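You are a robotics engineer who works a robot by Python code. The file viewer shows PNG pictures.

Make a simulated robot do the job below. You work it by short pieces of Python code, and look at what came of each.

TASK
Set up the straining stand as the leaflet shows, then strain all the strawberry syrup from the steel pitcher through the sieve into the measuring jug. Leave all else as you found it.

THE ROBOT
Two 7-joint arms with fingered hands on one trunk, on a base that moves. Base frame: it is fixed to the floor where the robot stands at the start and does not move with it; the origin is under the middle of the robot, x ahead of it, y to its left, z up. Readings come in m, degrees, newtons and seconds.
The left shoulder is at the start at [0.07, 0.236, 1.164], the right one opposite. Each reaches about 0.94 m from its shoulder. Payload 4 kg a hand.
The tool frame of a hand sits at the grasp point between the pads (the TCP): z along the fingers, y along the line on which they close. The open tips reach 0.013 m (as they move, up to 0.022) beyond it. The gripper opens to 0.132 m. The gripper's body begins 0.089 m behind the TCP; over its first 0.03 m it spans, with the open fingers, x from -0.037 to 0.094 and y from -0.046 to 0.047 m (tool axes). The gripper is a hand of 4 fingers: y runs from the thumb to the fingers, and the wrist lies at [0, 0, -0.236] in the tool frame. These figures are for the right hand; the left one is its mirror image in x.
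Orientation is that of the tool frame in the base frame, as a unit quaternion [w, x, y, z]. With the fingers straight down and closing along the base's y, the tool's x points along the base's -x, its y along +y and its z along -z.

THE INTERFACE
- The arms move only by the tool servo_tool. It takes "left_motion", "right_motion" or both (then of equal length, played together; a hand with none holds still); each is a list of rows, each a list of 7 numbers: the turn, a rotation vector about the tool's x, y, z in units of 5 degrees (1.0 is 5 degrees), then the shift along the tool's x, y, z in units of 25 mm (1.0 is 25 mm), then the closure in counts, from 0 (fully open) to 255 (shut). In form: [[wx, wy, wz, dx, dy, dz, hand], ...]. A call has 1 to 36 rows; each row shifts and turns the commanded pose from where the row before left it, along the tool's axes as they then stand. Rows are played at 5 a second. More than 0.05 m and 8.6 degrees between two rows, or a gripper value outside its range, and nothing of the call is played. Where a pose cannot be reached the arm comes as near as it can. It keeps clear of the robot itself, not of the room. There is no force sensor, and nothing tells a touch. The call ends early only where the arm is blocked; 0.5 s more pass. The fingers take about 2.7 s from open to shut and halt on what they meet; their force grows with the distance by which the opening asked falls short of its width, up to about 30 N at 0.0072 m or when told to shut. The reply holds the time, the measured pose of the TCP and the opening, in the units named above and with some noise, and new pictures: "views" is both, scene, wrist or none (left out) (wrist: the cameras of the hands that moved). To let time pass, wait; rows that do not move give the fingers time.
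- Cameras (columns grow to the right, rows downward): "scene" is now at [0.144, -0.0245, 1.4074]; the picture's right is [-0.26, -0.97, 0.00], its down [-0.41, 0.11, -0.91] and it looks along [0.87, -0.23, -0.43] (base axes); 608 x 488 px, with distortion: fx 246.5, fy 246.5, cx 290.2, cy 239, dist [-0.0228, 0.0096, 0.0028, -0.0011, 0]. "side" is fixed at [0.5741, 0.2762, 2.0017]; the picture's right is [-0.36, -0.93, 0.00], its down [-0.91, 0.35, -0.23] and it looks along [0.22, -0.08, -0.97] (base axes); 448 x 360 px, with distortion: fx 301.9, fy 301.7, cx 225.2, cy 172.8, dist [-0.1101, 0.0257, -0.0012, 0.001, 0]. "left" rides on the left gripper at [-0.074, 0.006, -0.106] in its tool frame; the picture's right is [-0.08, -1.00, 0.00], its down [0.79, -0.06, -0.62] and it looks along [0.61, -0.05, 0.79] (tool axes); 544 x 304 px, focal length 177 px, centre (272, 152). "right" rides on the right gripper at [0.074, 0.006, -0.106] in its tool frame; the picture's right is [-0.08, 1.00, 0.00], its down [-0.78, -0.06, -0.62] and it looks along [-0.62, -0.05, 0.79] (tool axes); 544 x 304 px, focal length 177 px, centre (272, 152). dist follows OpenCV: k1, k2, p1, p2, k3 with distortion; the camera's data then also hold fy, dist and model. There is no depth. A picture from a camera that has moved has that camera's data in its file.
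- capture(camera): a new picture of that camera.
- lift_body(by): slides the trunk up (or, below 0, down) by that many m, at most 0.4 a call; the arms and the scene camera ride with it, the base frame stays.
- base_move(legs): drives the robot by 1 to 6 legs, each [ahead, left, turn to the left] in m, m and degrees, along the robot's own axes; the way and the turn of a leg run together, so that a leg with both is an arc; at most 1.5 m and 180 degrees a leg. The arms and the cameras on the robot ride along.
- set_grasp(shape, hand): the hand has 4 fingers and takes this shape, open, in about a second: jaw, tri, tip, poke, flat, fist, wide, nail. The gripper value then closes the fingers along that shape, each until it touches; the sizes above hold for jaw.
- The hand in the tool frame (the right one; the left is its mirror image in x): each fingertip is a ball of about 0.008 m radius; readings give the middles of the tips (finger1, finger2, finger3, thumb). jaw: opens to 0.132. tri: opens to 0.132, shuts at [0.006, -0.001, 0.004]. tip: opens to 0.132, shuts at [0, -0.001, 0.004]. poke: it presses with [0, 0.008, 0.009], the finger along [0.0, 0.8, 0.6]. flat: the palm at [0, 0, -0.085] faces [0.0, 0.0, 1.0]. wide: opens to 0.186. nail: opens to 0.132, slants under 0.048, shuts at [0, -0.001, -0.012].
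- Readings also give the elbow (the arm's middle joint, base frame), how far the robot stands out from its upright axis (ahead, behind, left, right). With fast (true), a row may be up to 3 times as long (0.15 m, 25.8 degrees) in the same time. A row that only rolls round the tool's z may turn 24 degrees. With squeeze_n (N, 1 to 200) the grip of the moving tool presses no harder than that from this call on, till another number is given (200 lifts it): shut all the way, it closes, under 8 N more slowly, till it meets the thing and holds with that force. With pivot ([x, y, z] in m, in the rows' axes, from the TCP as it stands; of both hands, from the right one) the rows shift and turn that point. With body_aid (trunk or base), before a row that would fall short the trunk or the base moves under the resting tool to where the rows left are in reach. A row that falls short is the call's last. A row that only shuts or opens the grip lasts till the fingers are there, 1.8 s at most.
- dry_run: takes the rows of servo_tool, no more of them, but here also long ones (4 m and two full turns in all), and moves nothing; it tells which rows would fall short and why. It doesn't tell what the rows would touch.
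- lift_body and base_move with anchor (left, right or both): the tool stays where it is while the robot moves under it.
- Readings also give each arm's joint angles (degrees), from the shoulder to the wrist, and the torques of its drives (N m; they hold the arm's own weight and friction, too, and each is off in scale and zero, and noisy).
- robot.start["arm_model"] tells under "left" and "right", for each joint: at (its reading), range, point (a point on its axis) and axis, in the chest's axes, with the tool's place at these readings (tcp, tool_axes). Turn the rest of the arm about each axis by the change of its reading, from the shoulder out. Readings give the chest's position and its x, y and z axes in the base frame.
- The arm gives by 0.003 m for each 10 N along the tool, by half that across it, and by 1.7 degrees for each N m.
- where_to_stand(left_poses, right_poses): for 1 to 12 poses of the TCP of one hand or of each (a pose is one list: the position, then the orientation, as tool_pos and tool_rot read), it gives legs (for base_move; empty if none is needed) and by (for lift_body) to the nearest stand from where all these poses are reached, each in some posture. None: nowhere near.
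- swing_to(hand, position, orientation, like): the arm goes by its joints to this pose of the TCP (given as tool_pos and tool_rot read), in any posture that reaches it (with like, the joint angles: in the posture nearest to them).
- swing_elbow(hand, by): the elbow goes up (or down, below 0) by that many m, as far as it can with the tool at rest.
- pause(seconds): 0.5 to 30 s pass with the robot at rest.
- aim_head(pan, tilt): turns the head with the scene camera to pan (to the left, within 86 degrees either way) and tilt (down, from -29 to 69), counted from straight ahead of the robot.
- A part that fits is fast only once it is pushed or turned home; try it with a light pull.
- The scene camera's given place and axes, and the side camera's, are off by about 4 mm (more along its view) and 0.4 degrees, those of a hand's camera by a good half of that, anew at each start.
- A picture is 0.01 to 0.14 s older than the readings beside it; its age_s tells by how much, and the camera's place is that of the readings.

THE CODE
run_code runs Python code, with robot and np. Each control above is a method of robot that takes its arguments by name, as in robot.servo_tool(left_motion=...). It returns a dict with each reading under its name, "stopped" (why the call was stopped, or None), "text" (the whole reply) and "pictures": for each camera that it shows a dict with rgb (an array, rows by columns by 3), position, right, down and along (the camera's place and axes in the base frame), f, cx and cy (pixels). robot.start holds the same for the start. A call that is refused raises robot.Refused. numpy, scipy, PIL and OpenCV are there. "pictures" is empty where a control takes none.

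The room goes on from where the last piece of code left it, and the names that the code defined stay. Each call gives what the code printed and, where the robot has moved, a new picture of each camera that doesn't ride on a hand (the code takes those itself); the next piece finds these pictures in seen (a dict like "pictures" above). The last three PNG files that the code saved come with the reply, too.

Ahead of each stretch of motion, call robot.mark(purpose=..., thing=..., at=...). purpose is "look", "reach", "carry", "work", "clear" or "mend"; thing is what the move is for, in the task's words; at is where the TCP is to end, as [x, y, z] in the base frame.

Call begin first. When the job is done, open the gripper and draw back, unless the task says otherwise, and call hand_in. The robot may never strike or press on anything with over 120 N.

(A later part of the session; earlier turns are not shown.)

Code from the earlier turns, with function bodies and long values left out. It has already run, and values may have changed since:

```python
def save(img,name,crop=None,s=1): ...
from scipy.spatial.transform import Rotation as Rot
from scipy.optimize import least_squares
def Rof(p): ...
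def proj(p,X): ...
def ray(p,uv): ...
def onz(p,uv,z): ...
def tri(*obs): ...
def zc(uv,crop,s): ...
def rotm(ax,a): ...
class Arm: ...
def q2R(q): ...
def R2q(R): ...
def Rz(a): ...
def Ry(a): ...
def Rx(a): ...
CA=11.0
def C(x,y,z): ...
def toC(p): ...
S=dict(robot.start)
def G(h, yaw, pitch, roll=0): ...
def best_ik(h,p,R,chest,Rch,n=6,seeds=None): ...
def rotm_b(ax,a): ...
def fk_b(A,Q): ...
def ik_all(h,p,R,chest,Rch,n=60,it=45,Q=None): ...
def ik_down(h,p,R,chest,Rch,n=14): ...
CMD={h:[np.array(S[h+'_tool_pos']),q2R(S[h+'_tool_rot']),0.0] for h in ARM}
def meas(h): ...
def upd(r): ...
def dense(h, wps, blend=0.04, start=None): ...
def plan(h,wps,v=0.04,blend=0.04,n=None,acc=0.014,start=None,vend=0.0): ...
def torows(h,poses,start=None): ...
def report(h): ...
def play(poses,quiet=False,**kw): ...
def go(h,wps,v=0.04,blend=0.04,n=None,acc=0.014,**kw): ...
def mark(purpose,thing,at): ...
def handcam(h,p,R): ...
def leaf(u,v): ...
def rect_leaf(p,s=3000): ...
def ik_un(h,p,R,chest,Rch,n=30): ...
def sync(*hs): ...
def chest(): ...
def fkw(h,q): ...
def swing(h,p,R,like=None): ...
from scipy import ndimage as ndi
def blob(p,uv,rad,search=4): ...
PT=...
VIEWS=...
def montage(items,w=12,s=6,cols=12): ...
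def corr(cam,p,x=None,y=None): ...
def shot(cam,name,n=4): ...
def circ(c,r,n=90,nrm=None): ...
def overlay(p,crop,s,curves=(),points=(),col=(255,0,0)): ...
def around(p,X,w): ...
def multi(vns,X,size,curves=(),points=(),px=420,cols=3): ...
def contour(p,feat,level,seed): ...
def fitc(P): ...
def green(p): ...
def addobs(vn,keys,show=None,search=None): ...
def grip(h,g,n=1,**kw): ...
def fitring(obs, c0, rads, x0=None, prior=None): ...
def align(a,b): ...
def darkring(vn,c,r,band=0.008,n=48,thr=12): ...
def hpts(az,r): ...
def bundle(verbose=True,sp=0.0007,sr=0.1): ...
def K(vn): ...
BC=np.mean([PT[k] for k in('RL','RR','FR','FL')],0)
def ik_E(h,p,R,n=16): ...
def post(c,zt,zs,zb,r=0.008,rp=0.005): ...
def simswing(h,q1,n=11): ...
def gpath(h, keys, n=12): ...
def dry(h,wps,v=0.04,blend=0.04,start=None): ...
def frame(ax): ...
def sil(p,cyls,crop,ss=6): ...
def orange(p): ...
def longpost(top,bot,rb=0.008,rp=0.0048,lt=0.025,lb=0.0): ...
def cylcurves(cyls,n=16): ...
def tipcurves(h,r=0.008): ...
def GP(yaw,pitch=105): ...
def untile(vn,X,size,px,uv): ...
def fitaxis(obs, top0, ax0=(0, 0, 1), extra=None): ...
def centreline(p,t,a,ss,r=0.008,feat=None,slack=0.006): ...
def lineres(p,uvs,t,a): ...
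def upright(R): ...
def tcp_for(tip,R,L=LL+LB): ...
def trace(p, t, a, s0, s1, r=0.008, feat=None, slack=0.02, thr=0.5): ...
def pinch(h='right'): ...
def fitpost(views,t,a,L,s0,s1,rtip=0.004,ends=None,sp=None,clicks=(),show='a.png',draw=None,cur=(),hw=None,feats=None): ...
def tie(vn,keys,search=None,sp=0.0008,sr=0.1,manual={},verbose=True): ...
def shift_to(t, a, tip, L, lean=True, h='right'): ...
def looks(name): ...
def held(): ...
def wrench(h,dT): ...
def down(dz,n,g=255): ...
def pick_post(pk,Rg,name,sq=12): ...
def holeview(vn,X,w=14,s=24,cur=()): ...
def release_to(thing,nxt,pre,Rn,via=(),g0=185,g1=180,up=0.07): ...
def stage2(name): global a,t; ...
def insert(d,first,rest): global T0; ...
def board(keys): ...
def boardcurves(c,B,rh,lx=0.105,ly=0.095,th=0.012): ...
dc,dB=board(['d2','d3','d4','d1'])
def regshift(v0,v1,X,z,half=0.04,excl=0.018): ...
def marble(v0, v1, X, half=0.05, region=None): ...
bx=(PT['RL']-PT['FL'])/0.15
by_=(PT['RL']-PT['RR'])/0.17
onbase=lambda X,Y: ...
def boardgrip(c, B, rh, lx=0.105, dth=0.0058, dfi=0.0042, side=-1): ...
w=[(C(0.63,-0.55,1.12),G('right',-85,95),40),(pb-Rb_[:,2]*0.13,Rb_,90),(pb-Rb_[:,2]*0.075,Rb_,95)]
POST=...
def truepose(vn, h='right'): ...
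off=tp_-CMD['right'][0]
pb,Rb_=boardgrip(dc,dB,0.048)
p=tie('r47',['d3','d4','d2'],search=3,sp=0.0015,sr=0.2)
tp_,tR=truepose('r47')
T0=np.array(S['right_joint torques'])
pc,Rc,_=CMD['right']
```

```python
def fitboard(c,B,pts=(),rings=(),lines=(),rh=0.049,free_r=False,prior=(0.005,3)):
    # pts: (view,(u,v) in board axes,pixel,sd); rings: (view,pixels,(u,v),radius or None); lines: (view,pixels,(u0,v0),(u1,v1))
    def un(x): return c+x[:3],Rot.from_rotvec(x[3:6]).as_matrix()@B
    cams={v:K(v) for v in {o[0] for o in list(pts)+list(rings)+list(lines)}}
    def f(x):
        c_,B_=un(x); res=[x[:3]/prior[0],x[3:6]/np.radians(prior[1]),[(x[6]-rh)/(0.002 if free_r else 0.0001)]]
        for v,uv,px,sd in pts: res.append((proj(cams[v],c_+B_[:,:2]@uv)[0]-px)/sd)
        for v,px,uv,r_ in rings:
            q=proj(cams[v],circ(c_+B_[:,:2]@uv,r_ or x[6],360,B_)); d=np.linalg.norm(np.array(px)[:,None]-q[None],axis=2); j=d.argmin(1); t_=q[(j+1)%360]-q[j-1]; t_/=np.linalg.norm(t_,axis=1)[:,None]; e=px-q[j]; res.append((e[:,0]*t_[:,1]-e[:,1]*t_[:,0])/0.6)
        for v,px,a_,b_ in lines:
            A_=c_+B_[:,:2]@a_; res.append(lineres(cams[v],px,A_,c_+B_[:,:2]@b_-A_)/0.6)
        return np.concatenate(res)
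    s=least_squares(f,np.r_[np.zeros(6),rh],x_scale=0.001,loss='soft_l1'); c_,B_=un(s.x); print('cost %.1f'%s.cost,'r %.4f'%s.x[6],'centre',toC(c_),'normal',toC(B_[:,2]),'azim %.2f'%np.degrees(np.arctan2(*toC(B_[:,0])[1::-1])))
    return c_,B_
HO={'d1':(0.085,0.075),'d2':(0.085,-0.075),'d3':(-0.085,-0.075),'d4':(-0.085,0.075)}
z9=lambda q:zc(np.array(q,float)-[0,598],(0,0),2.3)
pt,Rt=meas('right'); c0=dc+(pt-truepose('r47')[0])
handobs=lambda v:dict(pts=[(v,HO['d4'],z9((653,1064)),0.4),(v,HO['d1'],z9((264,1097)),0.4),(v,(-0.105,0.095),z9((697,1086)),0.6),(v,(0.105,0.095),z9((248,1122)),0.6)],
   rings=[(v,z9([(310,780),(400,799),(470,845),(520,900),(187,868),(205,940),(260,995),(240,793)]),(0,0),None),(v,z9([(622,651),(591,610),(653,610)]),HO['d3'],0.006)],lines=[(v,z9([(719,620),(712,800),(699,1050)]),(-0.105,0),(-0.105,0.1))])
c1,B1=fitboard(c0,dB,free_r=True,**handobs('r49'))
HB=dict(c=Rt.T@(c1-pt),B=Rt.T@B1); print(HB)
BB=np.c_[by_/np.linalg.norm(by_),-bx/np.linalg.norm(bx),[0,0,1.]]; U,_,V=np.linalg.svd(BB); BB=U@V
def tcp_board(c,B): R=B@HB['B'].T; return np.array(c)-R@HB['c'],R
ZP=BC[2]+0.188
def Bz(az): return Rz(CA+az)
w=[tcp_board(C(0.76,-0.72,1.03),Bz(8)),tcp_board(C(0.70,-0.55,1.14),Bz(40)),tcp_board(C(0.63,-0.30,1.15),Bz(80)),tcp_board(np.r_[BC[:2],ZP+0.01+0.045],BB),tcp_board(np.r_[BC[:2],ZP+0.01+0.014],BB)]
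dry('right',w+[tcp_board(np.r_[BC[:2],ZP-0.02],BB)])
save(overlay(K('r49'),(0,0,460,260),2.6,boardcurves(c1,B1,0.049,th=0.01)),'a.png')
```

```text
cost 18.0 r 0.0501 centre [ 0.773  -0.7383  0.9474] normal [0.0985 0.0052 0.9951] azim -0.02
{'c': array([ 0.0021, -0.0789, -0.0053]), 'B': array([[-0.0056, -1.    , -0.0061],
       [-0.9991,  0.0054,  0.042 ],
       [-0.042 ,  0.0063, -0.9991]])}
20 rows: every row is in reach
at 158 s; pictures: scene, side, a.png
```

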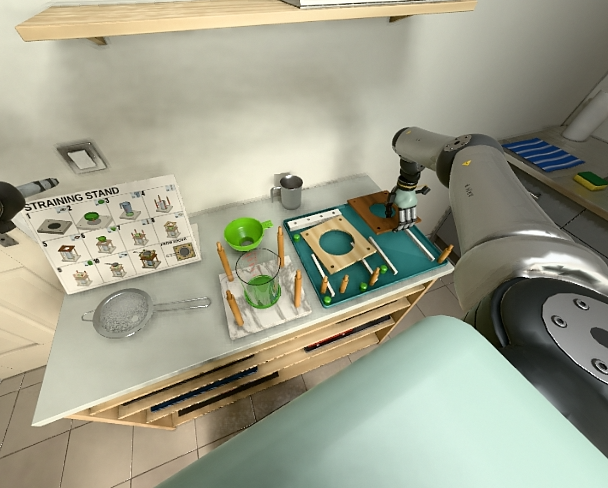

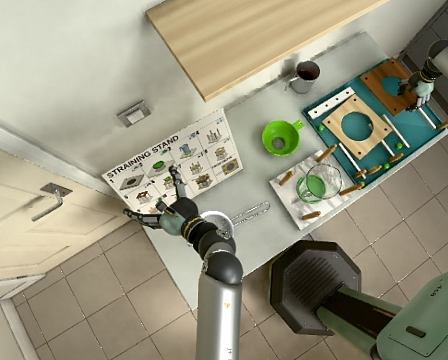

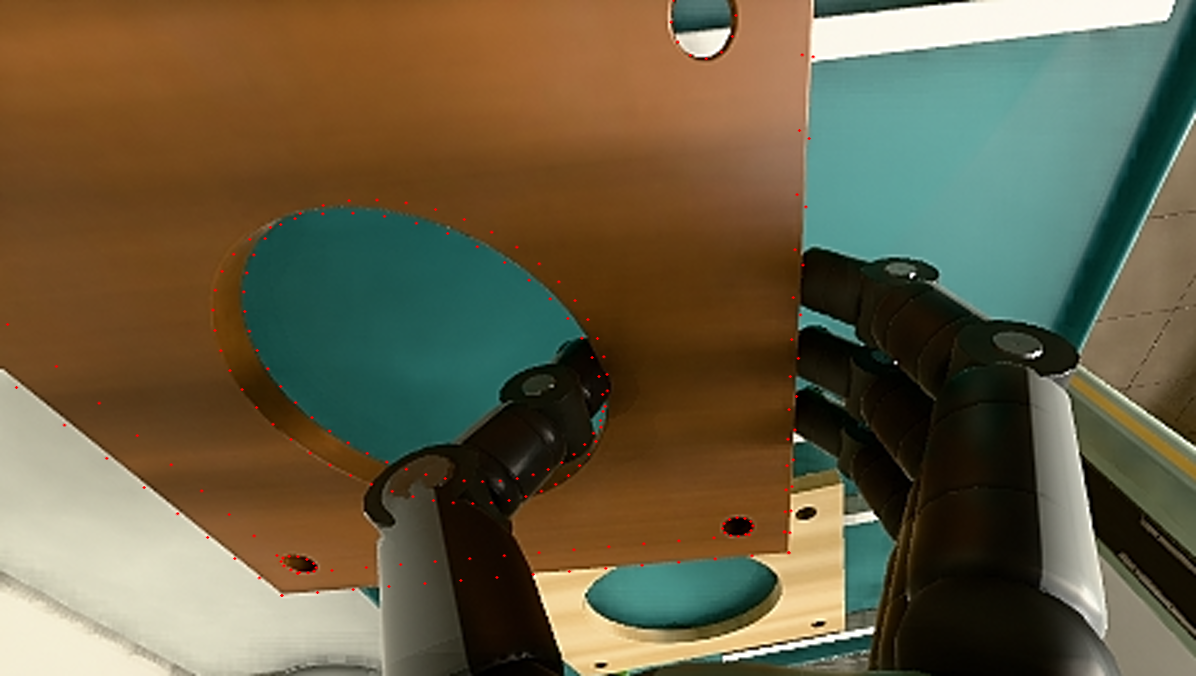

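```python
r=go('right',w,v=0.028,acc=0.006,blend=0.07); print(S['right_fingertips'])
looks('r50'); pt,Rt=meas('right'); c1,B1=pt+Rt@HB['c'],Rt@HB['B']
pins=[circ(x,0.004,10) for x in POST.values()]
save(overlay(K('r50'),(0,0,460,260),2.6,boardcurves(c1,B1,0.05,th=0.01)+pins),'a.png')
save(multi(['t2','t1'],c1-[0,0,0.02],0.16,px=660),'b.png')
```

```text
right C pos [ 0.6071 -0.2927  1.1172] err mm [-3.6 -0.5  0.2] rot err [-0.3 -0.4 -0. ] open 0.0488 q [124.1, 36.5, -125.7, 118.4, -67.8, 16.9, -94.3] t 164.2
[[0.023, 0.0299, 0.0053], [0.0001, 0.0303, 0.0051], [-0.0226, 0.0304, 0.0063], [-0.0001, -0.0367, 0.0029]]
at 164 s; pictures: scene, side, a.png, b.png
```

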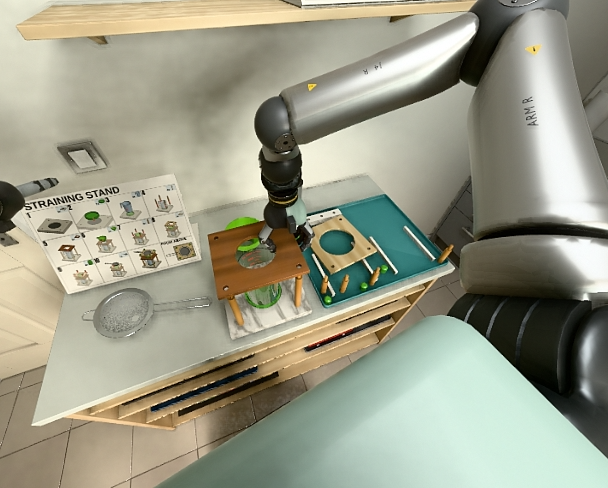

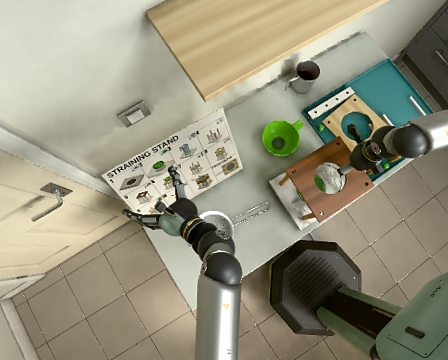

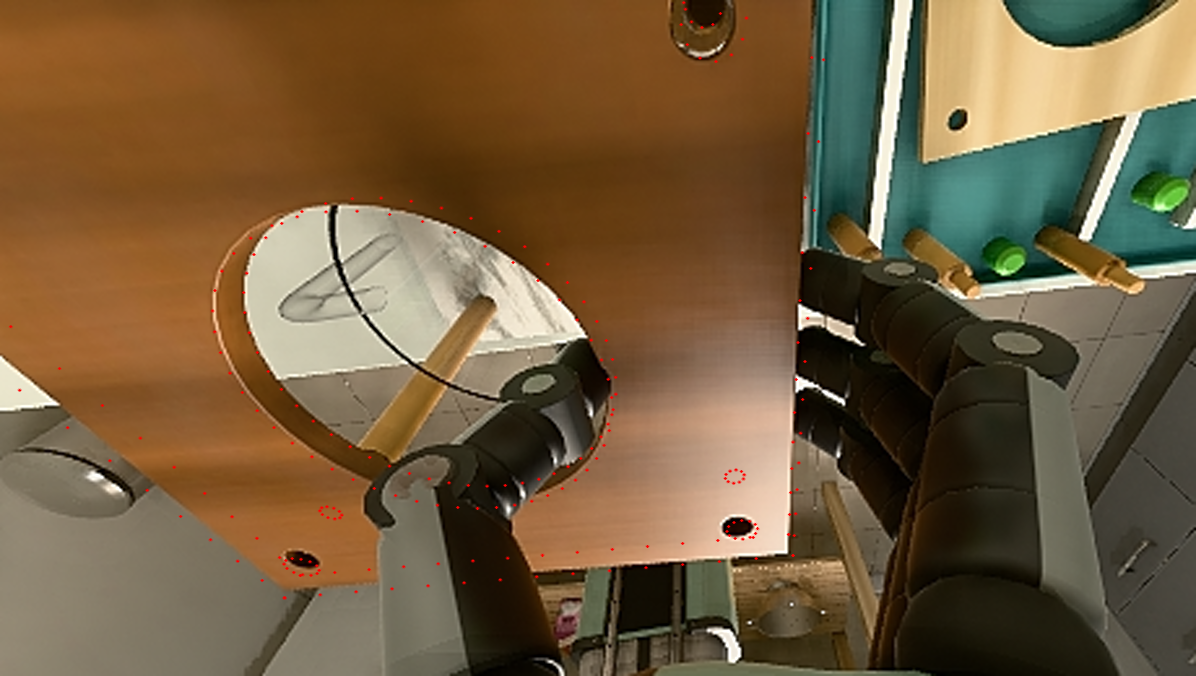

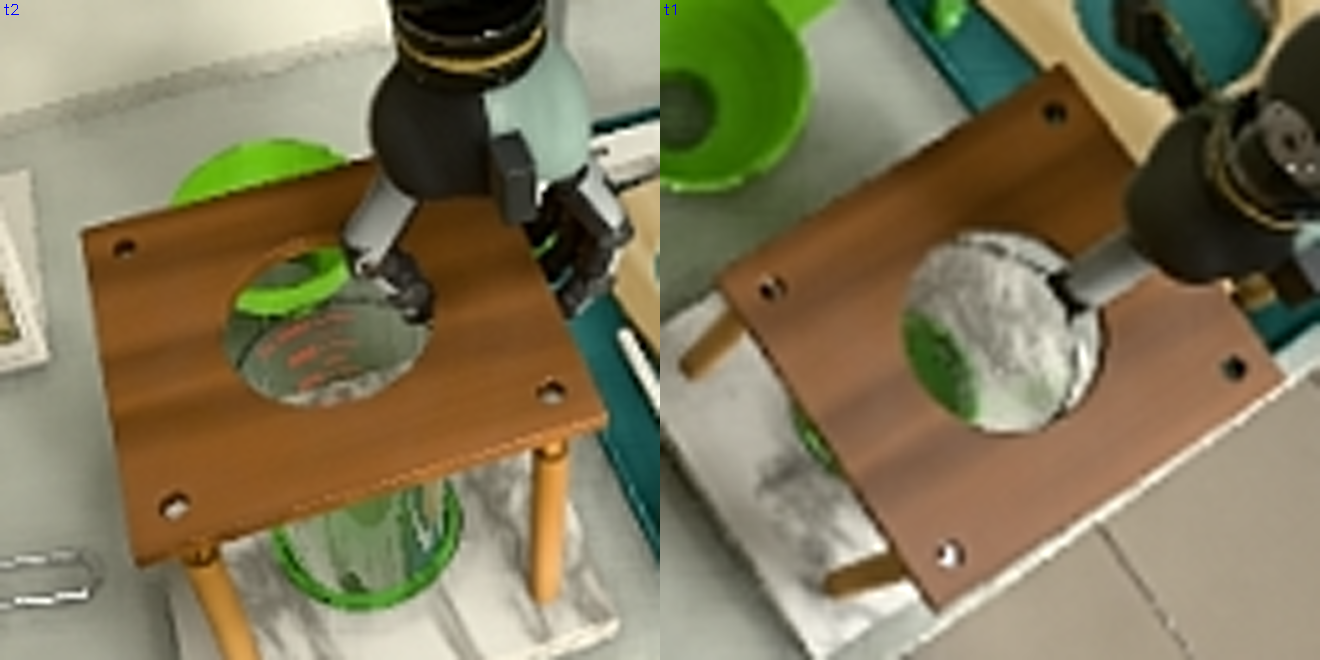

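```python
def edgefind(p,X,tang,rng_=2.0,sign=0,minstep=18):
    g=p.setdefault('g',ndi.gaussian_filter(p['rgb'].astype(float).mean(2),0.4)); u=proj(p,[X,X+tang*0.002]); d=u[1]-u[0]; d/=np.linalg.norm(d); n=np.array([-d[1],d[0]]); H,W=g.shape
    if not(4<u[0][0]<W-5 and 4<u[0][1]<H-5): return None
    w=np.arange(-rng_-1,rng_+1.001,0.1); v=np.mean([ndi.map_coordinates(g,(u[0]+k*d+w[:,None]*n)[:,::-1].T,order=3,mode='nearest',prefilter=False) for k in(-1,0,1)],0)
    gr=np.abs(v[10:]-v[:-10]); ww=(w[10:]+w[:-10])/2; i=gr.argmax()
    if i<3 or i>len(gr)-4 or gr[i]<minstep: return None
    m=gr>gr[i]*0.7; lab,_=ndi.label(m); m=lab==lab[i]; return u[0]+n*(ww[m]@gr[m]/gr[m].sum())
def fitboard2(c,B,views,rh,th=0.010,extra=None,lx=0.105,ly=0.095,show=None,it=2,minstep=18):
    cams={v:K(v) for v in views}
    for k in range(it):
        E=[]
        for v,p in cams.items():
            cb=B.T@(p['position']-c)
            for ax,sg in((0,1),(0,-1),(1,1),(1,-1)):
                z=-th if sg*cb[ax]>(lx,ly)[ax] else 0
                for s_ in np.linspace(-0.88,0.88,23):
                    q=np.array([sg*lx,s_*ly,z]) if ax==0 else np.array([s_*lx,sg*ly,z]); tg_=np.eye(3)[1-ax]; e=edgefind(p,c+B@q,B@tg_,2.5 if k==0 else 1.2,minstep=minstep)
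                    if e is not None: E.append((v,q,tg_,e))
            for an in np.linspace(0,2*np.pi,40,endpoint=False):
                d=np.array([np.cos(an),np.sin(an),0]); z=-th if d@cb<rh else 0; q=d*rh+[0,0,z]; tg_=np.array([-d[1],d[0],0]); e=edgefind(p,c+B@q,B@tg_,2.5 if k==0 else 1.2,minstep=minstep)
                if e is not None: E.append((v,q,tg_,e))
        grp={v:(np.array([e[1] for e in E if e[0]==v]),np.array([e[2] for e in E if e[0]==v]),np.array([e[3] for e in E if e[0]==v])) for v in views if any(e[0]==v for e in E)}
        def f(x,det=False):
            c_,B_=c+x[:3],Rot.from_rotvec(x[3:6]).as_matrix()@B; res={}
            for i,(v,(Q,T,U)) in enumerate(grp.items()):
                a_=proj(cams[v],c_+Q@B_.T); d=proj(cams[v],c_+(Q+T*0.002)@B_.T)-a_; d/=np.linalg.norm(d,axis=1)[:,None]; e=U-a_; res[v]=(e[:,0]*d[:,1]-e[:,1]*d[:,0])/0.25
            if det: return res
            return np.concatenate(list(res.values())+([extra(c_,B_)] if extra else []))
        s=least_squares(f,np.zeros(6),x_scale=0.001,loss='cauchy'); rs=f(s.x,True); c,B=c+s.x[:3],Rot.from_rotvec(s.x[3:]).as_matrix()@B
    print({v:(len(r),round(float(np.median(np.abs(r))*0.25),2)) for v,r in rs.items()},'centre',toC(c),'tilt',np.round(np.degrees(toC(B[:,2])[:2]),2),'azim %.2f'%np.degrees(np.arctan2(*toC(B[:,0])[1::-1])))
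    return c,B
def holes_of(c,B): return {k:c+B[:,:2]@np.array(uv) for k,uv in(('RL',(0.085,-0.075)),('FL',(0.085,0.075)),('RR',(-0.085,-0.075)),('FR',(-0.085,0.075)))}
def offs(c,B,target=None):
    target=target or POST; print({k:np.round(toC(x-target[k])*1000,1).tolist() for k,x in holes_of(c,B).items()})
tie('t2',['l2','l3','l4'],sp=0.0006,sr=0.05)
tie('r50',['l4'],search=3,sp=0.001,sr=0.15)
for vs in(['t1','t2'],['r50'],['t1','t2','r50']):
    c2,B2=fitboard2(c1,B1,vs,0.05); offs(c2,B2)
save(multi(['t2','t1'],c1-[0,0,0.02],0.15,boardcurves(c2,B2,0.05,th=0.01),px=660),'b.png')
im=overlay(K('r50'),(245,0,295,35),16,[circ(POST['RR'],0.004,16),circ(POST['RR']-[0,0,0.028],0.008,24),circ(holes_of(c2,B2)['RR'],0.006,24)]); save(np.clip(255*(im/255.)**0.6,0,255).astype(np.uint8),'a.png')
```

```text
t2 l2 (array([-0.15, -0.24]), np.float64(0.95))
t2 l3 (array([0.1 , 0.15]), np.float64(0.91))
t2 l4 (array([-0.04,  0.2 ]), np.float64(0.82))
r50 l4 (array([0.23, 0.05]), np.float64(0.96))
{'t1': (93, 0.14), 't2': (59, 0.08)} centre [ 0.6122 -0.2112  1.1155] tilt [0.37 0.94] azim 88.91
{'RL': [-2.6, 2.1, 18.6], 'FL': [-2.7, 2.0, 19.5], 'RR': [-2.5, 2.2, 21.5], 'FR': [-2.6, 2.1, 22.4]}
{'r50': (60, 0.16)} centre [ 0.6119 -0.2123  1.1166] tilt [-0.24  0.38] azim 87.76
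{'RL': [-1.2, -0.6, 21.4], 'FL': [-1.2, 2.3, 20.7], 'RR': [-4.5, -0.4, 22.5], 'FR': [-4.6, 2.5, 21.8]}
{'t1': (97, 0.13), 't2': (60, 0.11), 'r50': (60, 0.17)} centre [ 0.612  -0.2114  1.1159] tilt [0.35 0.67] azim 88.87
{'RL': [-2.8, 1.8, 19.5], 'FL': [-2.9, 1.8, 20.3], 'RR': [-2.8, 1.8, 21.5], 'FR': [-2.9, 1.9, 22.4]}
at 164 s; pictures: b.png, a.png
```

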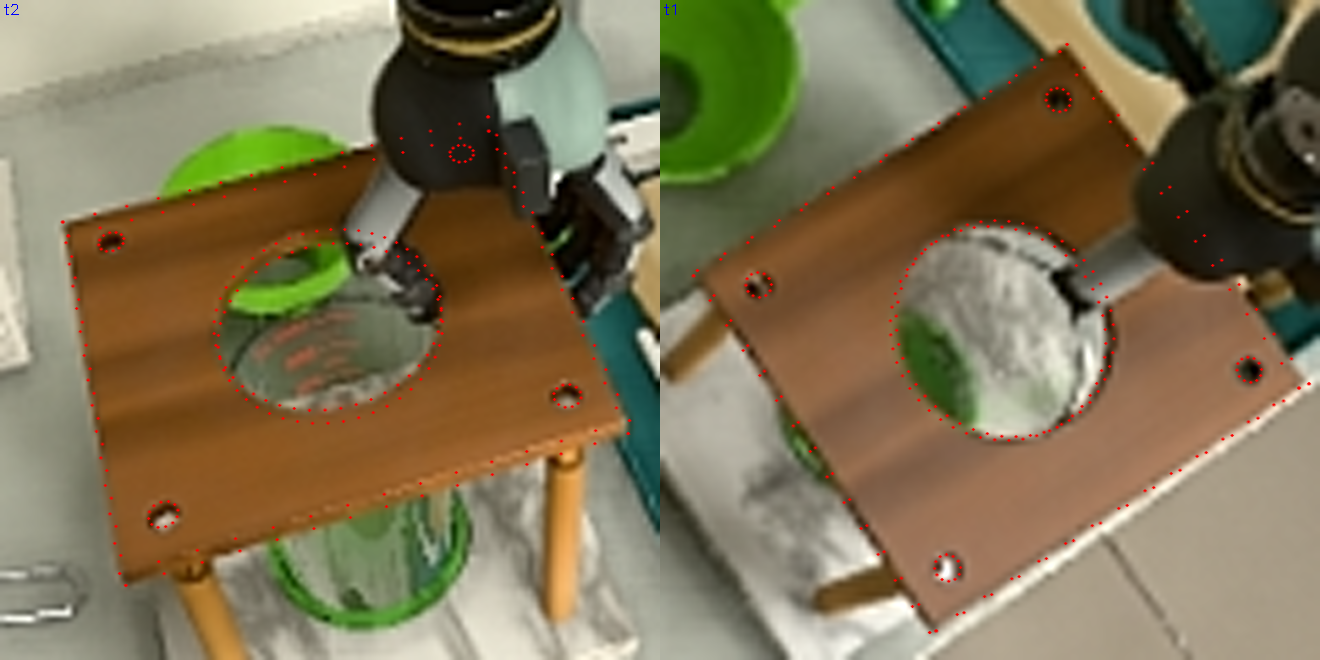

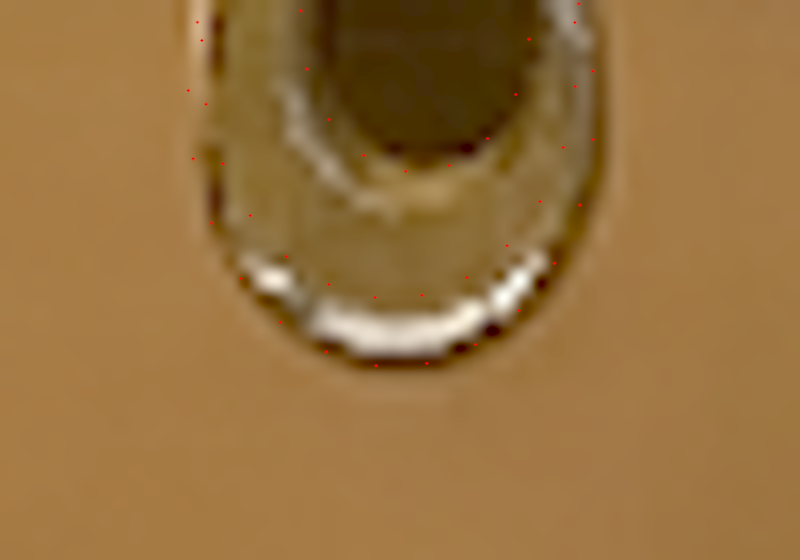

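```python
def board_to(c,B,ct,Bt):
    pc,Rc,_=CMD['right']; D=Bt@B.T; return np.array(ct)+D@(pc-c),D@Rc
c2,B2=fitboard2(c1,B1,['t1','t2'],0.05); pt,Rt=meas('right'); HB=dict(c=Rt.T@(c2-pt),B=Rt.T@B2)
pn,Rn=board_to(c2,B2,np.r_[BC[:2],ZP+0.0135]+C(0,-0.0003,0),BB)
r=go('right',[(pn,Rn)],v=0.006,acc=0.004)
def boardlook(name,rh,tk=('l2','l3','l4'),target=None):
    looks(name); tie('t2',list(tk),sp=0.0006,sr=0.05,verbose=False); pt,Rt=meas('right')
    c,B=fitboard2(pt+Rt@HB['c'],Rt@HB['B'],['t1','t2'],rh); offs(c,B,target); return c,B
c2,B2=boardlook('r51',0.05)
im=overlay(K('r51'),(245,0,295,35),14,[circ(POST['RR'],0.004,16),circ(holes_of(c2,B2)['RR'],0.006,24)]); save(np.clip(255*(im/255.)**0.6,0,255).astype(np.uint8),'a.png')
```

```text
{'t1': (93, 0.14), 't2': (59, 0.08)} centre [ 0.6122 -0.2112  1.1155] tilt [0.37 0.94] azim 88.91
right C pos [ 0.6119 -0.295   1.108 ] err mm [-1.4 -0.4 -0.7] rot err [-0.4 -0.4  0.1] open 0.0488 q [123.1, 37.4, -126.3, 118.3, -66.8, 15.3, -95.1] t 165.2
{'t1': (91, 0.09), 't2': (66, 0.1)} centre [ 0.615  -0.2141  1.1075] tilt [0.17 0.26] azim 88.74
{'RL': [0.4, -1.1, 11.9], 'FL': [0.3, -0.7, 12.3], 'RR': [-0.0, -1.0, 12.7], 'FR': [-0.1, -0.6, 13.1]}
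at 165 s; pictures: scene, side, a.png
```

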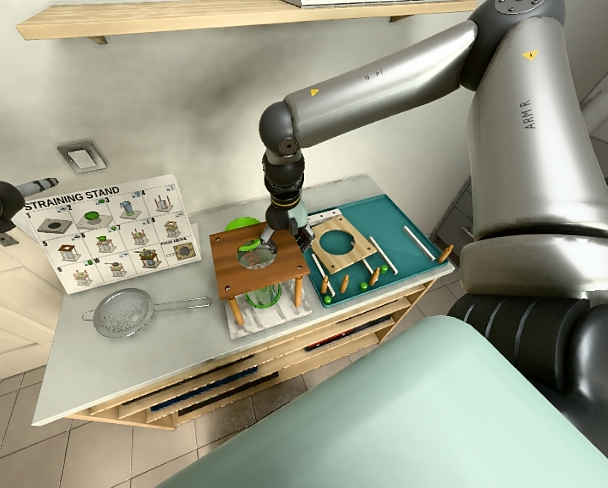

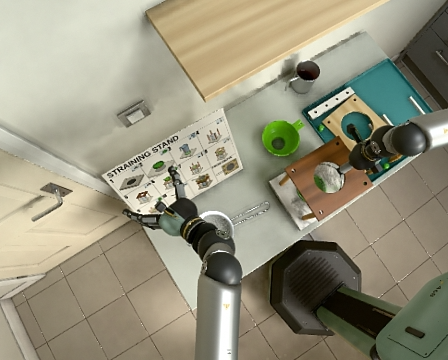

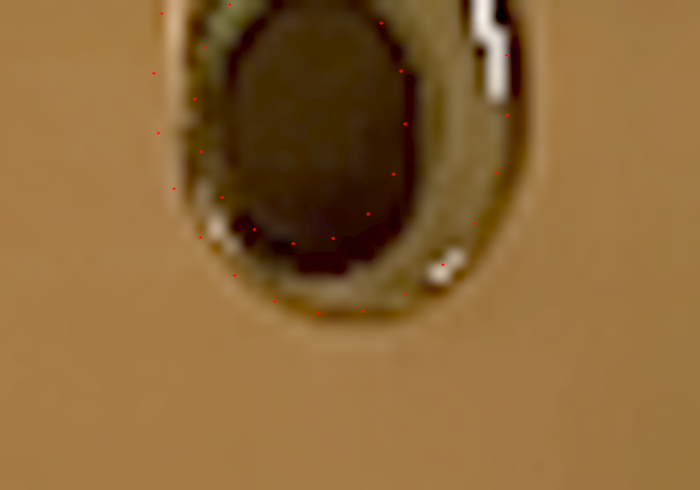

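```python
mark('work','dark board',CMD['right'][0]-[0,0,0.031])
ok=insert(C(-0.0003,0.001,0),0.010,0)
c2,B2=boardlook('r52',0.05)
save(multi(['t2','t1'],c2,0.15,px=560),'b.png')
```

```text
right C pos [ 0.6112 -0.2939  1.098 ] err mm [-1.7 -0.3 -0.7] rot err [-0.4 -0.4  0.1] open 0.0488 q [122.0, 37.2, -126.5, 118.1, -66.2, 14.1, -95.0] t 166.7
force [-0.0737  0.0633  0.6279] [[0.023, 0.0299, 0.0053], [0.0001, 0.0303, 0.0051], [-0.0226, 0.0304, 0.0063], [-0.0001, -0.0367, 0.0029]]
{'t1': (98, 0.12), 't2': (62, 0.1)} centre [ 0.615  -0.2129  1.0986] tilt [-0.01  0.42] azim 88.79
{'RL': [0.4, 0.2, 3.1], 'FL': [0.3, 0.4, 3.0], 'RR': [0.1, 0.3, 4.3], 'FR': [0.0, 0.6, 4.3]}
at 167 s; pictures: scene, side, b.png
```

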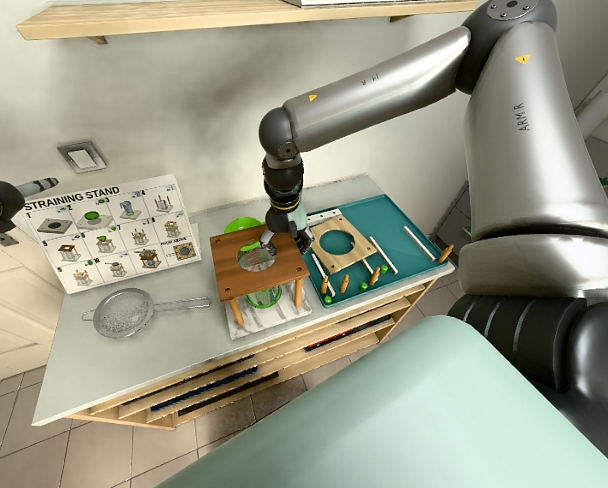

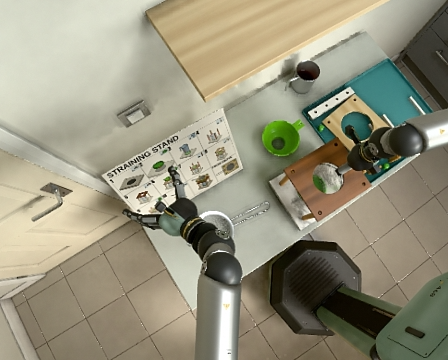

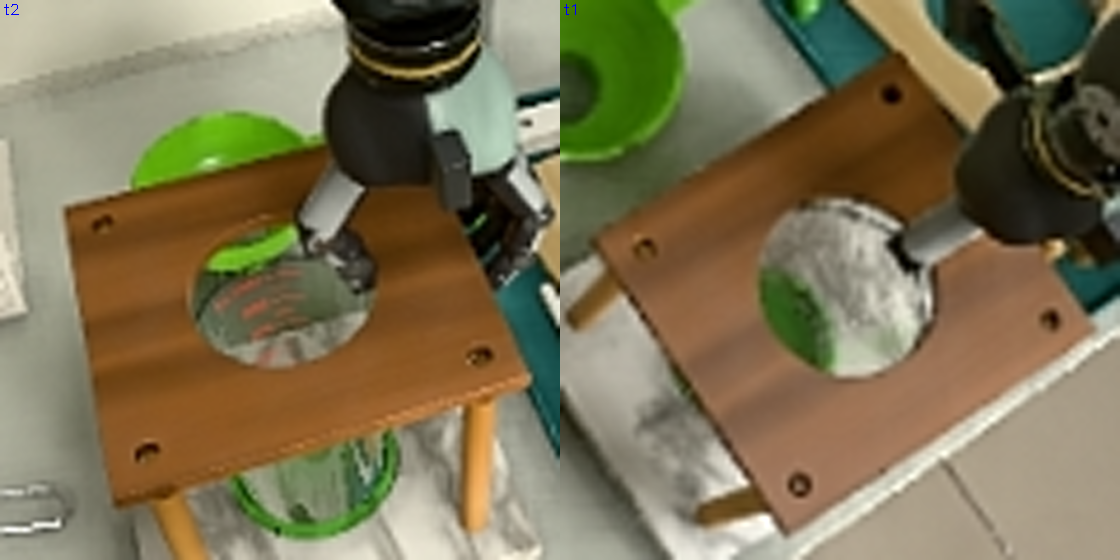

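```python
r=down(0.0235,6)
c2,B2=boardlook('r53',0.05)
save(multi(['t2','t1'],c2,0.15,px=500),'b.png')
# the funnel, for the next step
F=C(0.8305,-0.2105,0.96)
def funnelc(F,rt=0.068): return [circ(F,rt,36),circ(np.r_[F[:2],0.882],0.024,20)]
save(multi(['r8','r13','r14','r30','r1','lf'],F-[0,0,0.03],0.12,funnelc(F)),'a.png')
```

```text
right C pos [ 0.6117 -0.293   1.0755] err mm [-1.2  0.6  0.3] rot err [-0.4 -0.4  0.1] open 0.049 q [117.6, 37.5, -125.5, 117.4, -66.2, 10.6, -95.4] t 168.2
[[0.023, 0.0299, 0.0053], [0.0001, 0.0303, 0.0051], [-0.0226, 0.0304, 0.0063], [-0.0001, -0.0367, 0.0029]] force [ 0.6057 -1.3891 -1.3923]
{'t1': (96, 0.11), 't2': (58, 0.08)} centre [ 0.6147 -0.2125  1.0751] tilt [0.42 0.5 ] azim 88.73
{'RL': [0.2, 0.4, -21.1], 'FL': [0.1, 0.9, -20.1], 'RR': [-0.3, 0.5, -19.6], 'FR': [-0.4, 1.0, -18.6]}
at 168 s; pictures: scene, side, b.png, a.png
```

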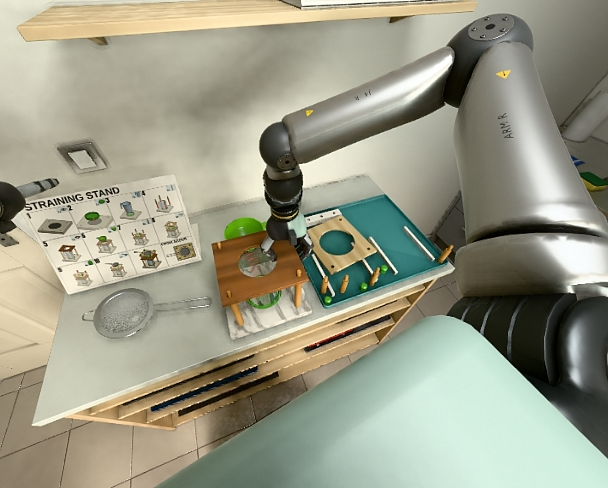

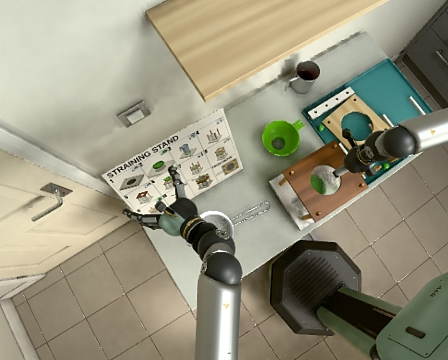

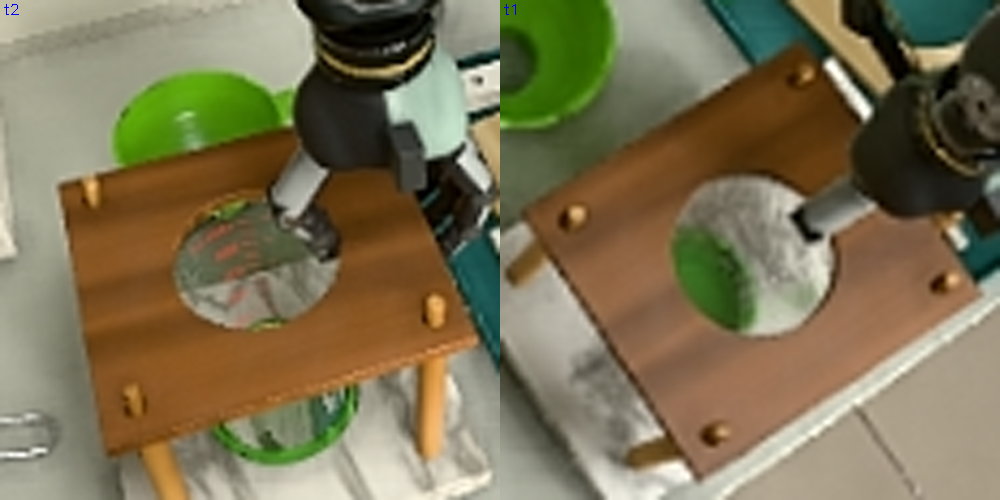

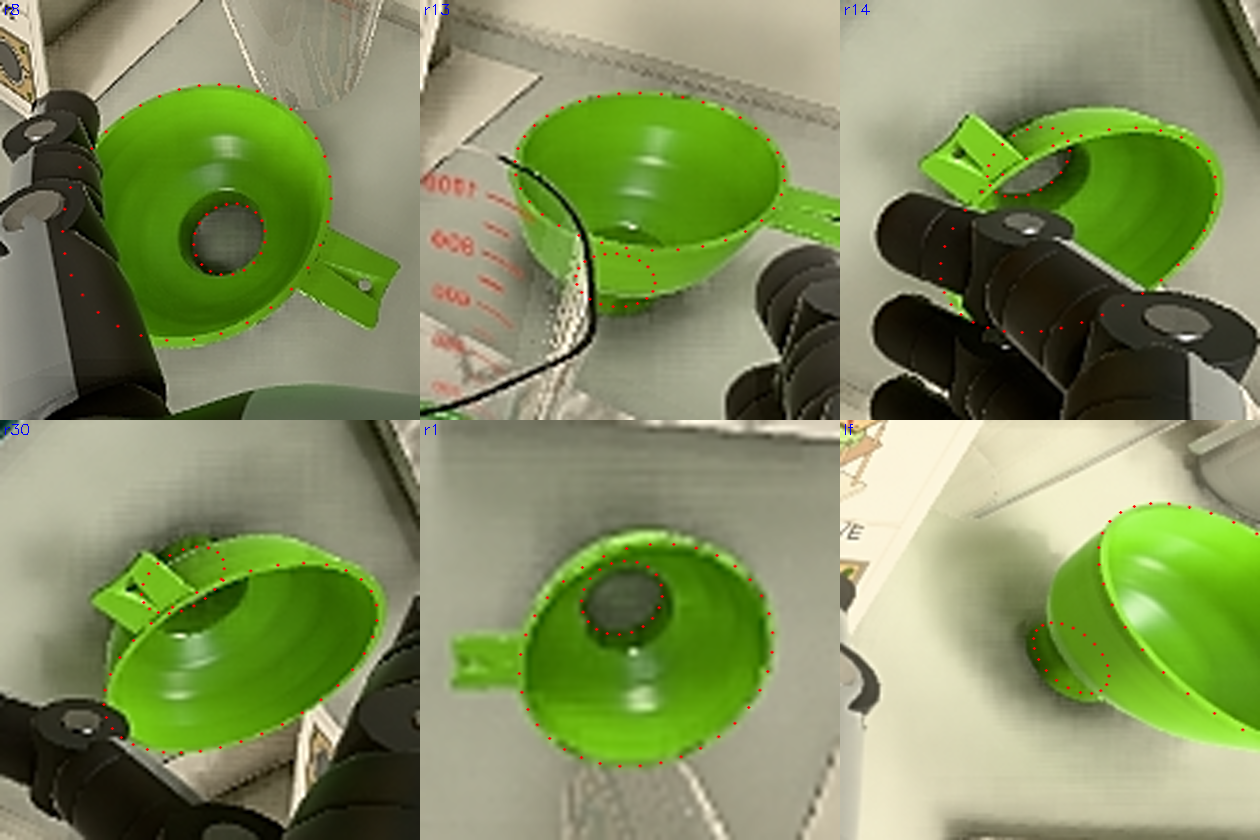

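```python
r=down(0.003,1)
pc,Rc,_=CMD['right']; mark('clear','dark board',pc+[0,0,0.08])
grip('right',100,1)
go('right',[(pc+[0,0,0.085],Rc,30)],v=0.03)
r=upd(robot.set_grasp(shape='wide',hand='right')); CMD['right'][2]=0; print(S['right_fingertips'])
Rf=G('right',-135,98); pf=F+[0,0,-0.013]-Rf@np.array([0,0,0.002])
Rf2=G('right',38,98); 
w=[(C(0.80,-0.235,1.17),G('right',-110,97),15),(pf+[0,0,0.085],Rf,30)]
rest=[(pf,Rf)]+gpath('right',[(tuple(toC(pf)),-135,98),((0.83,-0.21,1.17),-110,98),((0.62,-0.213,1.20),38,98),((0.615,-0.213,1.095),38,98)])
if dry('right',w+rest):
    mark('reach','funnel',pf); go('right',w,blend=0.05); print(S['right_fingertips'])
    p=shot('right','r54',4); save(overlay(p,(0,0,544,304),2.2,funnelc(F)+tipcurves('right')),'a.png')
shot('scene','sc7',8); shot('side','sd7',8)
```

```text
right C pos [ 0.612  -0.2937  1.0752] err mm [-0.9 -0.1  3. ] rot err [-0.3 -0.2  0.2] open 0.049 q [117.4, 37.5, -125.5, 117.3, -66.1, 10.4, -95.5] t 168.6
[[0.023, 0.0299, 0.0053], [0.0001, 0.0303, 0.0051], [-0.0226, 0.0304, 0.0063], [-0.0001, -0.0367, 0.0029]] force [-0.3433 -2.0114  3.4378]
open 0.0792 [[0.0228, 0.0478, 0.0051], [0.0, 0.0482, 0.0054], [-0.0233, 0.047, 0.0045], [-0.0002, -0.0501, 0.0036]] t 170.2
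right C pos [ 0.6127 -0.2912  1.1579] err mm [-0.2  2.4  0.7] rot err [ 0.  -0.4 -0. ] open 0.1084 q [126.1, 39.0, -120.5, 117.7, -73.1, 20.6, -96.5] t 171.9
[[0.0226, 0.101, -0.012], [0.0004, 0.1002, -0.0113], [-0.0232, 0.1006, -0.0123], [-0.0003, -0.1, -0.0152]]
36 rows: every row is in reach
right C pos [ 0.8293 -0.211   1.0352] err mm [-1.  -0.3  1.2] rot err [-0.  -0.2 -0.1] open 0.1657 q [97.6, 17.2, -115.8, 59.5, -64.5, 16.8, 8.7] t 178.4
[[0.0236, 0.0898, -0.0048], [0.0, 0.0901, -0.0051], [-0.0231, 0.0899, -0.0046], [-0.0003, -0.0915, -0.007]]
at 178 s; pictures: scene, side, a.png
```

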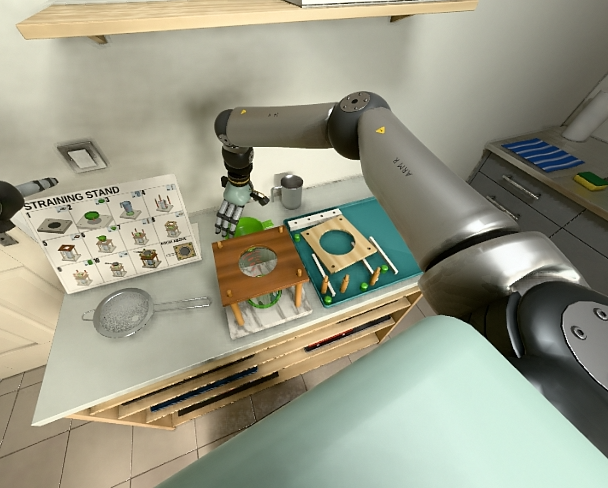

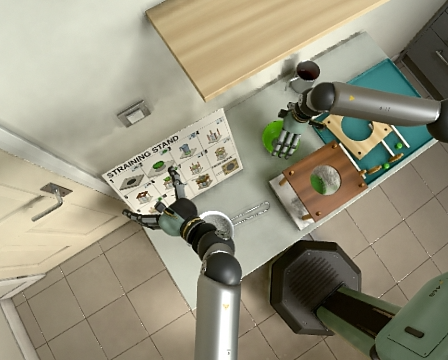

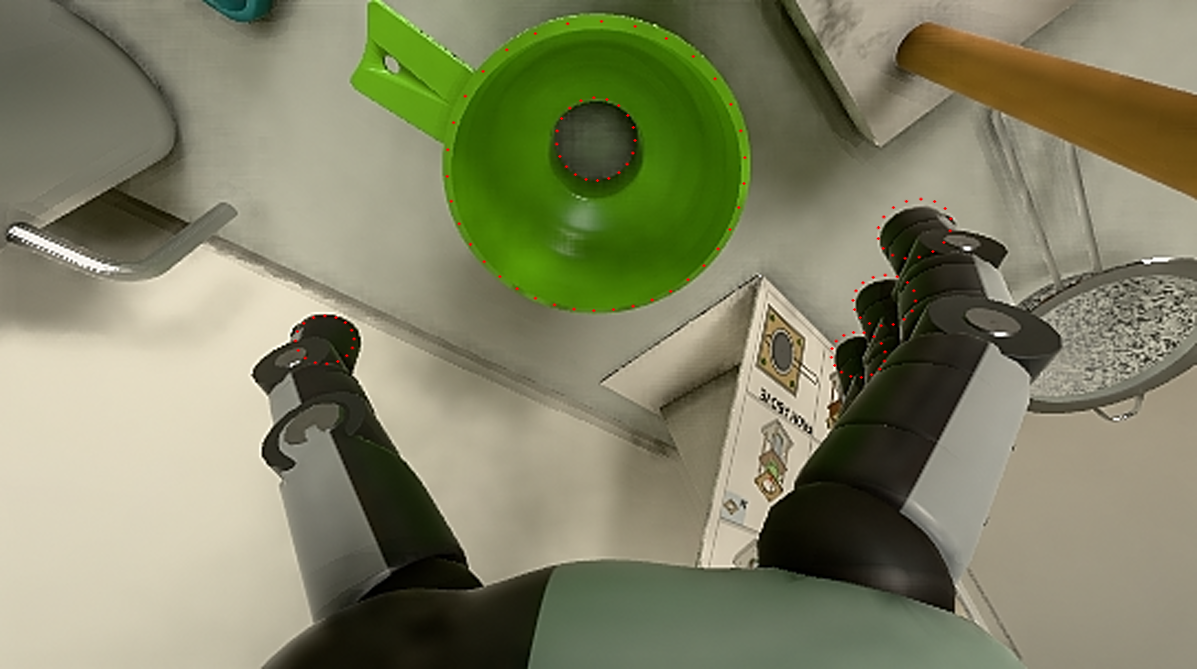

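```python
F=C(0.8298,-0.2112,0.961); pf=F+[0,0,-0.015]-Rf@np.array([0,-0.0005,0.002])
go('right',[(pf,Rf,35)],v=0.025,acc=0.008)
grip('right',255,1,squeeze_n=10)
shot('right','r55',2)
mark('carry','funnel',np.r_[BC[:2],1.095])
go('right',[(pf+[0,0,0.04],Rf)],v=0.02,acc=0.006); print(S['right_fingertips'])
shot('right','r56',2)
save(np.vstack([overlay(K('r55'),(60,0,480,230),2.3,[circ(F,0.07,40)]),overlay(K('r56'),(60,0,480,230),2.3,[circ(F+[0,0,0.04],0.07,40)])]),'a.png')
```

```text
right C pos [ 0.8289 -0.2108  0.9474] err mm [-0.3  0.2 -0.6] rot err [-0.  -0.2 -0.1] open 0.1639 q [88.8, 14.3, -119.0, 52.9, -56.8, 15.1, 7.5] t 180.2
open 0.1274 [[0.0237, 0.0668, 0.0053], [0.0002, 0.0768, 0.0036], [-0.0224, 0.0686, 0.005], [-0.0008, -0.081, 0.0002]] t 181.9
right C pos [ 0.827  -0.2096  0.9873] err mm [-2.2  1.5 -0.7] rot err [-0.  -0.2 -0.1] open 0.125 q [92.9, 16.2, -117.1, 57.1, -60.4, 15.1, 8.5] t 183.6
[[0.0233, 0.064, 0.005], [-0.0006, 0.0744, 0.0038], [-0.0229, 0.0669, 0.0056], [0.0, -0.0763, 0.0032]]
at 184 s; pictures: scene, side, a.png
```

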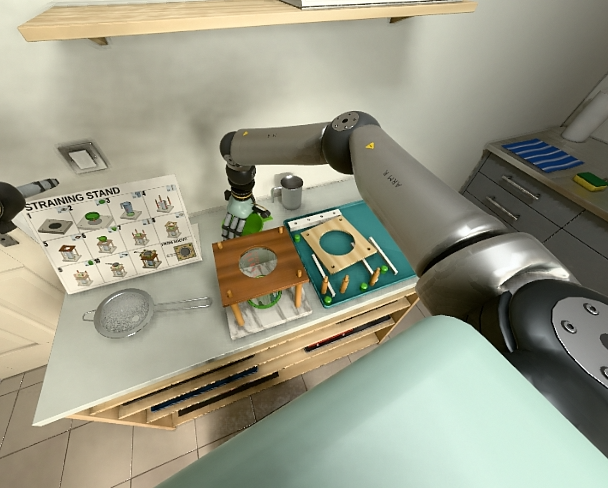

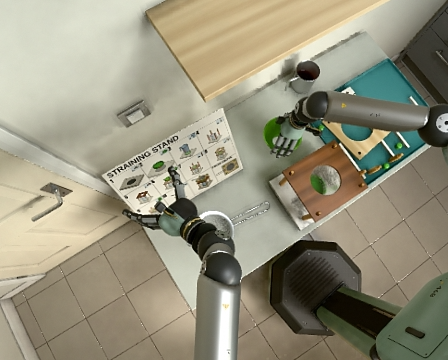

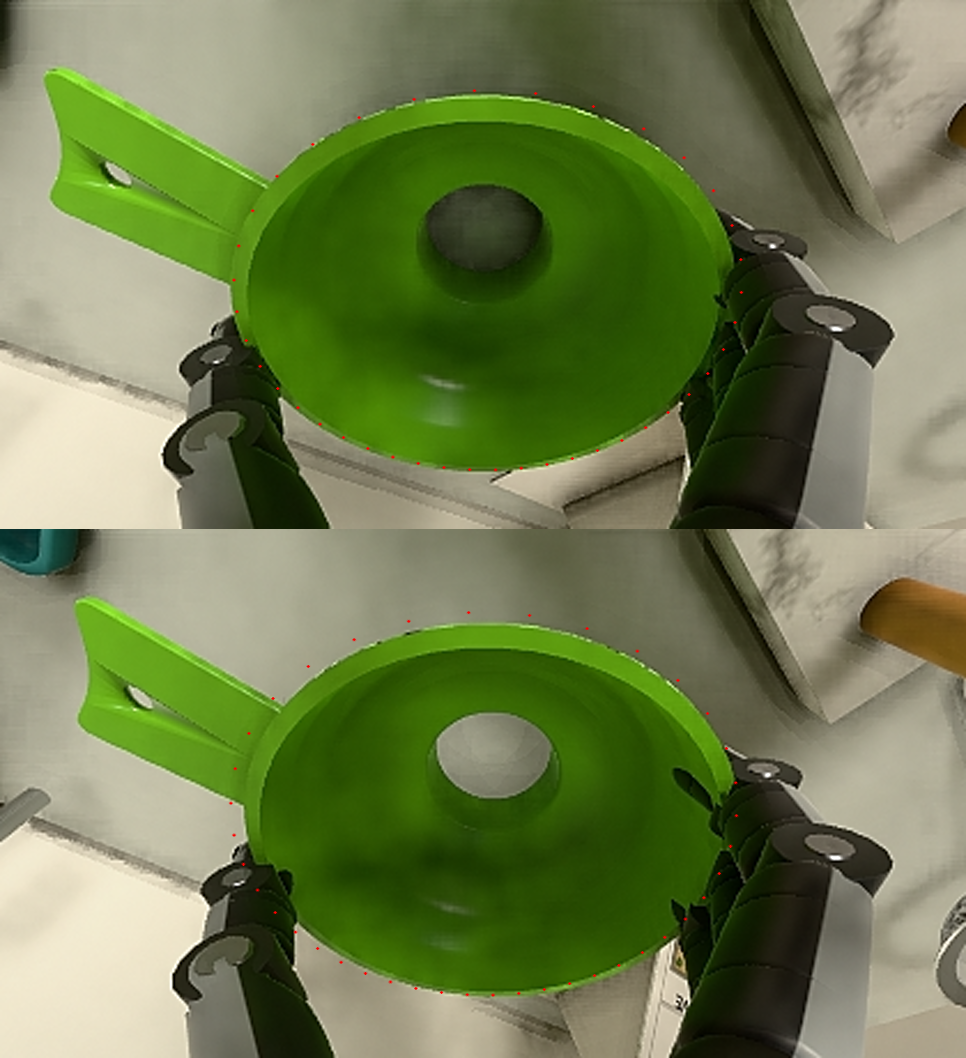

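```python
p=K('r56'); pt,Rt=meas('right'); z5=lambda q:zc(np.array(q,float)-[0,529],(60,0),2.3)
rim=z5([(490,623),(400,636),(320,672),(262,735),(244,810),(320,940),(400,980),(500,995),(600,977),(660,942),(725,760),(680,683),(590,636)])
hole_=z5([(495,712),(437,752),(495,798),(553,752)])
c,N,e=fitring([(p,rim,0),(p,hole_,1)],F+[0,0,0.04],[(0.070,0),(0.024,-0.078)]); print(toC(c),toC(N[:,2]),e)
tab=onz(p,z5([(76,601),(80,727)]),c[2]).mean(0); az=np.degrees(np.arctan2(*toC(tab-c)[1::-1])); print('tab',az)
HF=dict(c=Rt.T@(c-pt),n=Rt.T@N[:,2]); y2=-135+(88.8-az)
def Rfun(y): R=G('right',y,98); return align(R@HF['n'],[0,0,1])@R
def tcp_f(c,y): R=Rfun(y); return (np.array(c)-R@HF['c'],R)
w=[tcp_f(C(0.83,-0.21,1.10),-130),tcp_f(C(0.825,-0.21,1.195),-105)]+[tcp_f(C(0.825-0.21*u,-0.211,1.205),-105+(y2+105)*u) for u in(0.25,0.5,0.75,1.0)]+[tcp_f(np.r_[BC[:2],1.14],y2)]
if dry('right',w+[tcp_f(np.r_[BC[:2],1.105],y2)]):
    go('right',w,v=0.038,acc=0.008); print(S['right_fingertips'])
    looks('r57'); pt,Rt=meas('right'); c=pt+Rt@HF['c']
    DB=np.r_[BC[:2],1.0745]
    save(overlay(K('r57'),(0,0,544,304),2.2,[circ(c,0.07,40),circ(DB,0.05,40)]),'a.png'); save(multi(['t2','t1'],c,0.15,[circ(c,0.07,40)],px=500),'b.png')
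```

```text
[ 0.8307 -0.209   0.9992] [ 0.0139 -0.0255  0.9996] 1.6454083259469807
tab -86.42358301085264
33 rows: every row is in reach
right C pos [ 0.6172 -0.2125  1.1277] err mm [-1.2  0.2 -0.3] rot err [ 0.  -0.1 -0. ] open 0.1256 q [125.2, 19.8, -128.6, 105.6, -61.2, 31.8, -132.5] t 191.1
[[0.0228, 0.0628, 0.006], [-0.0003, 0.0738, 0.0049], [-0.0222, 0.0674, 0.0056], [0.0003, -0.0771, 0.0026]]
at 191 s; pictures: scene, side, a.png, b.png
```

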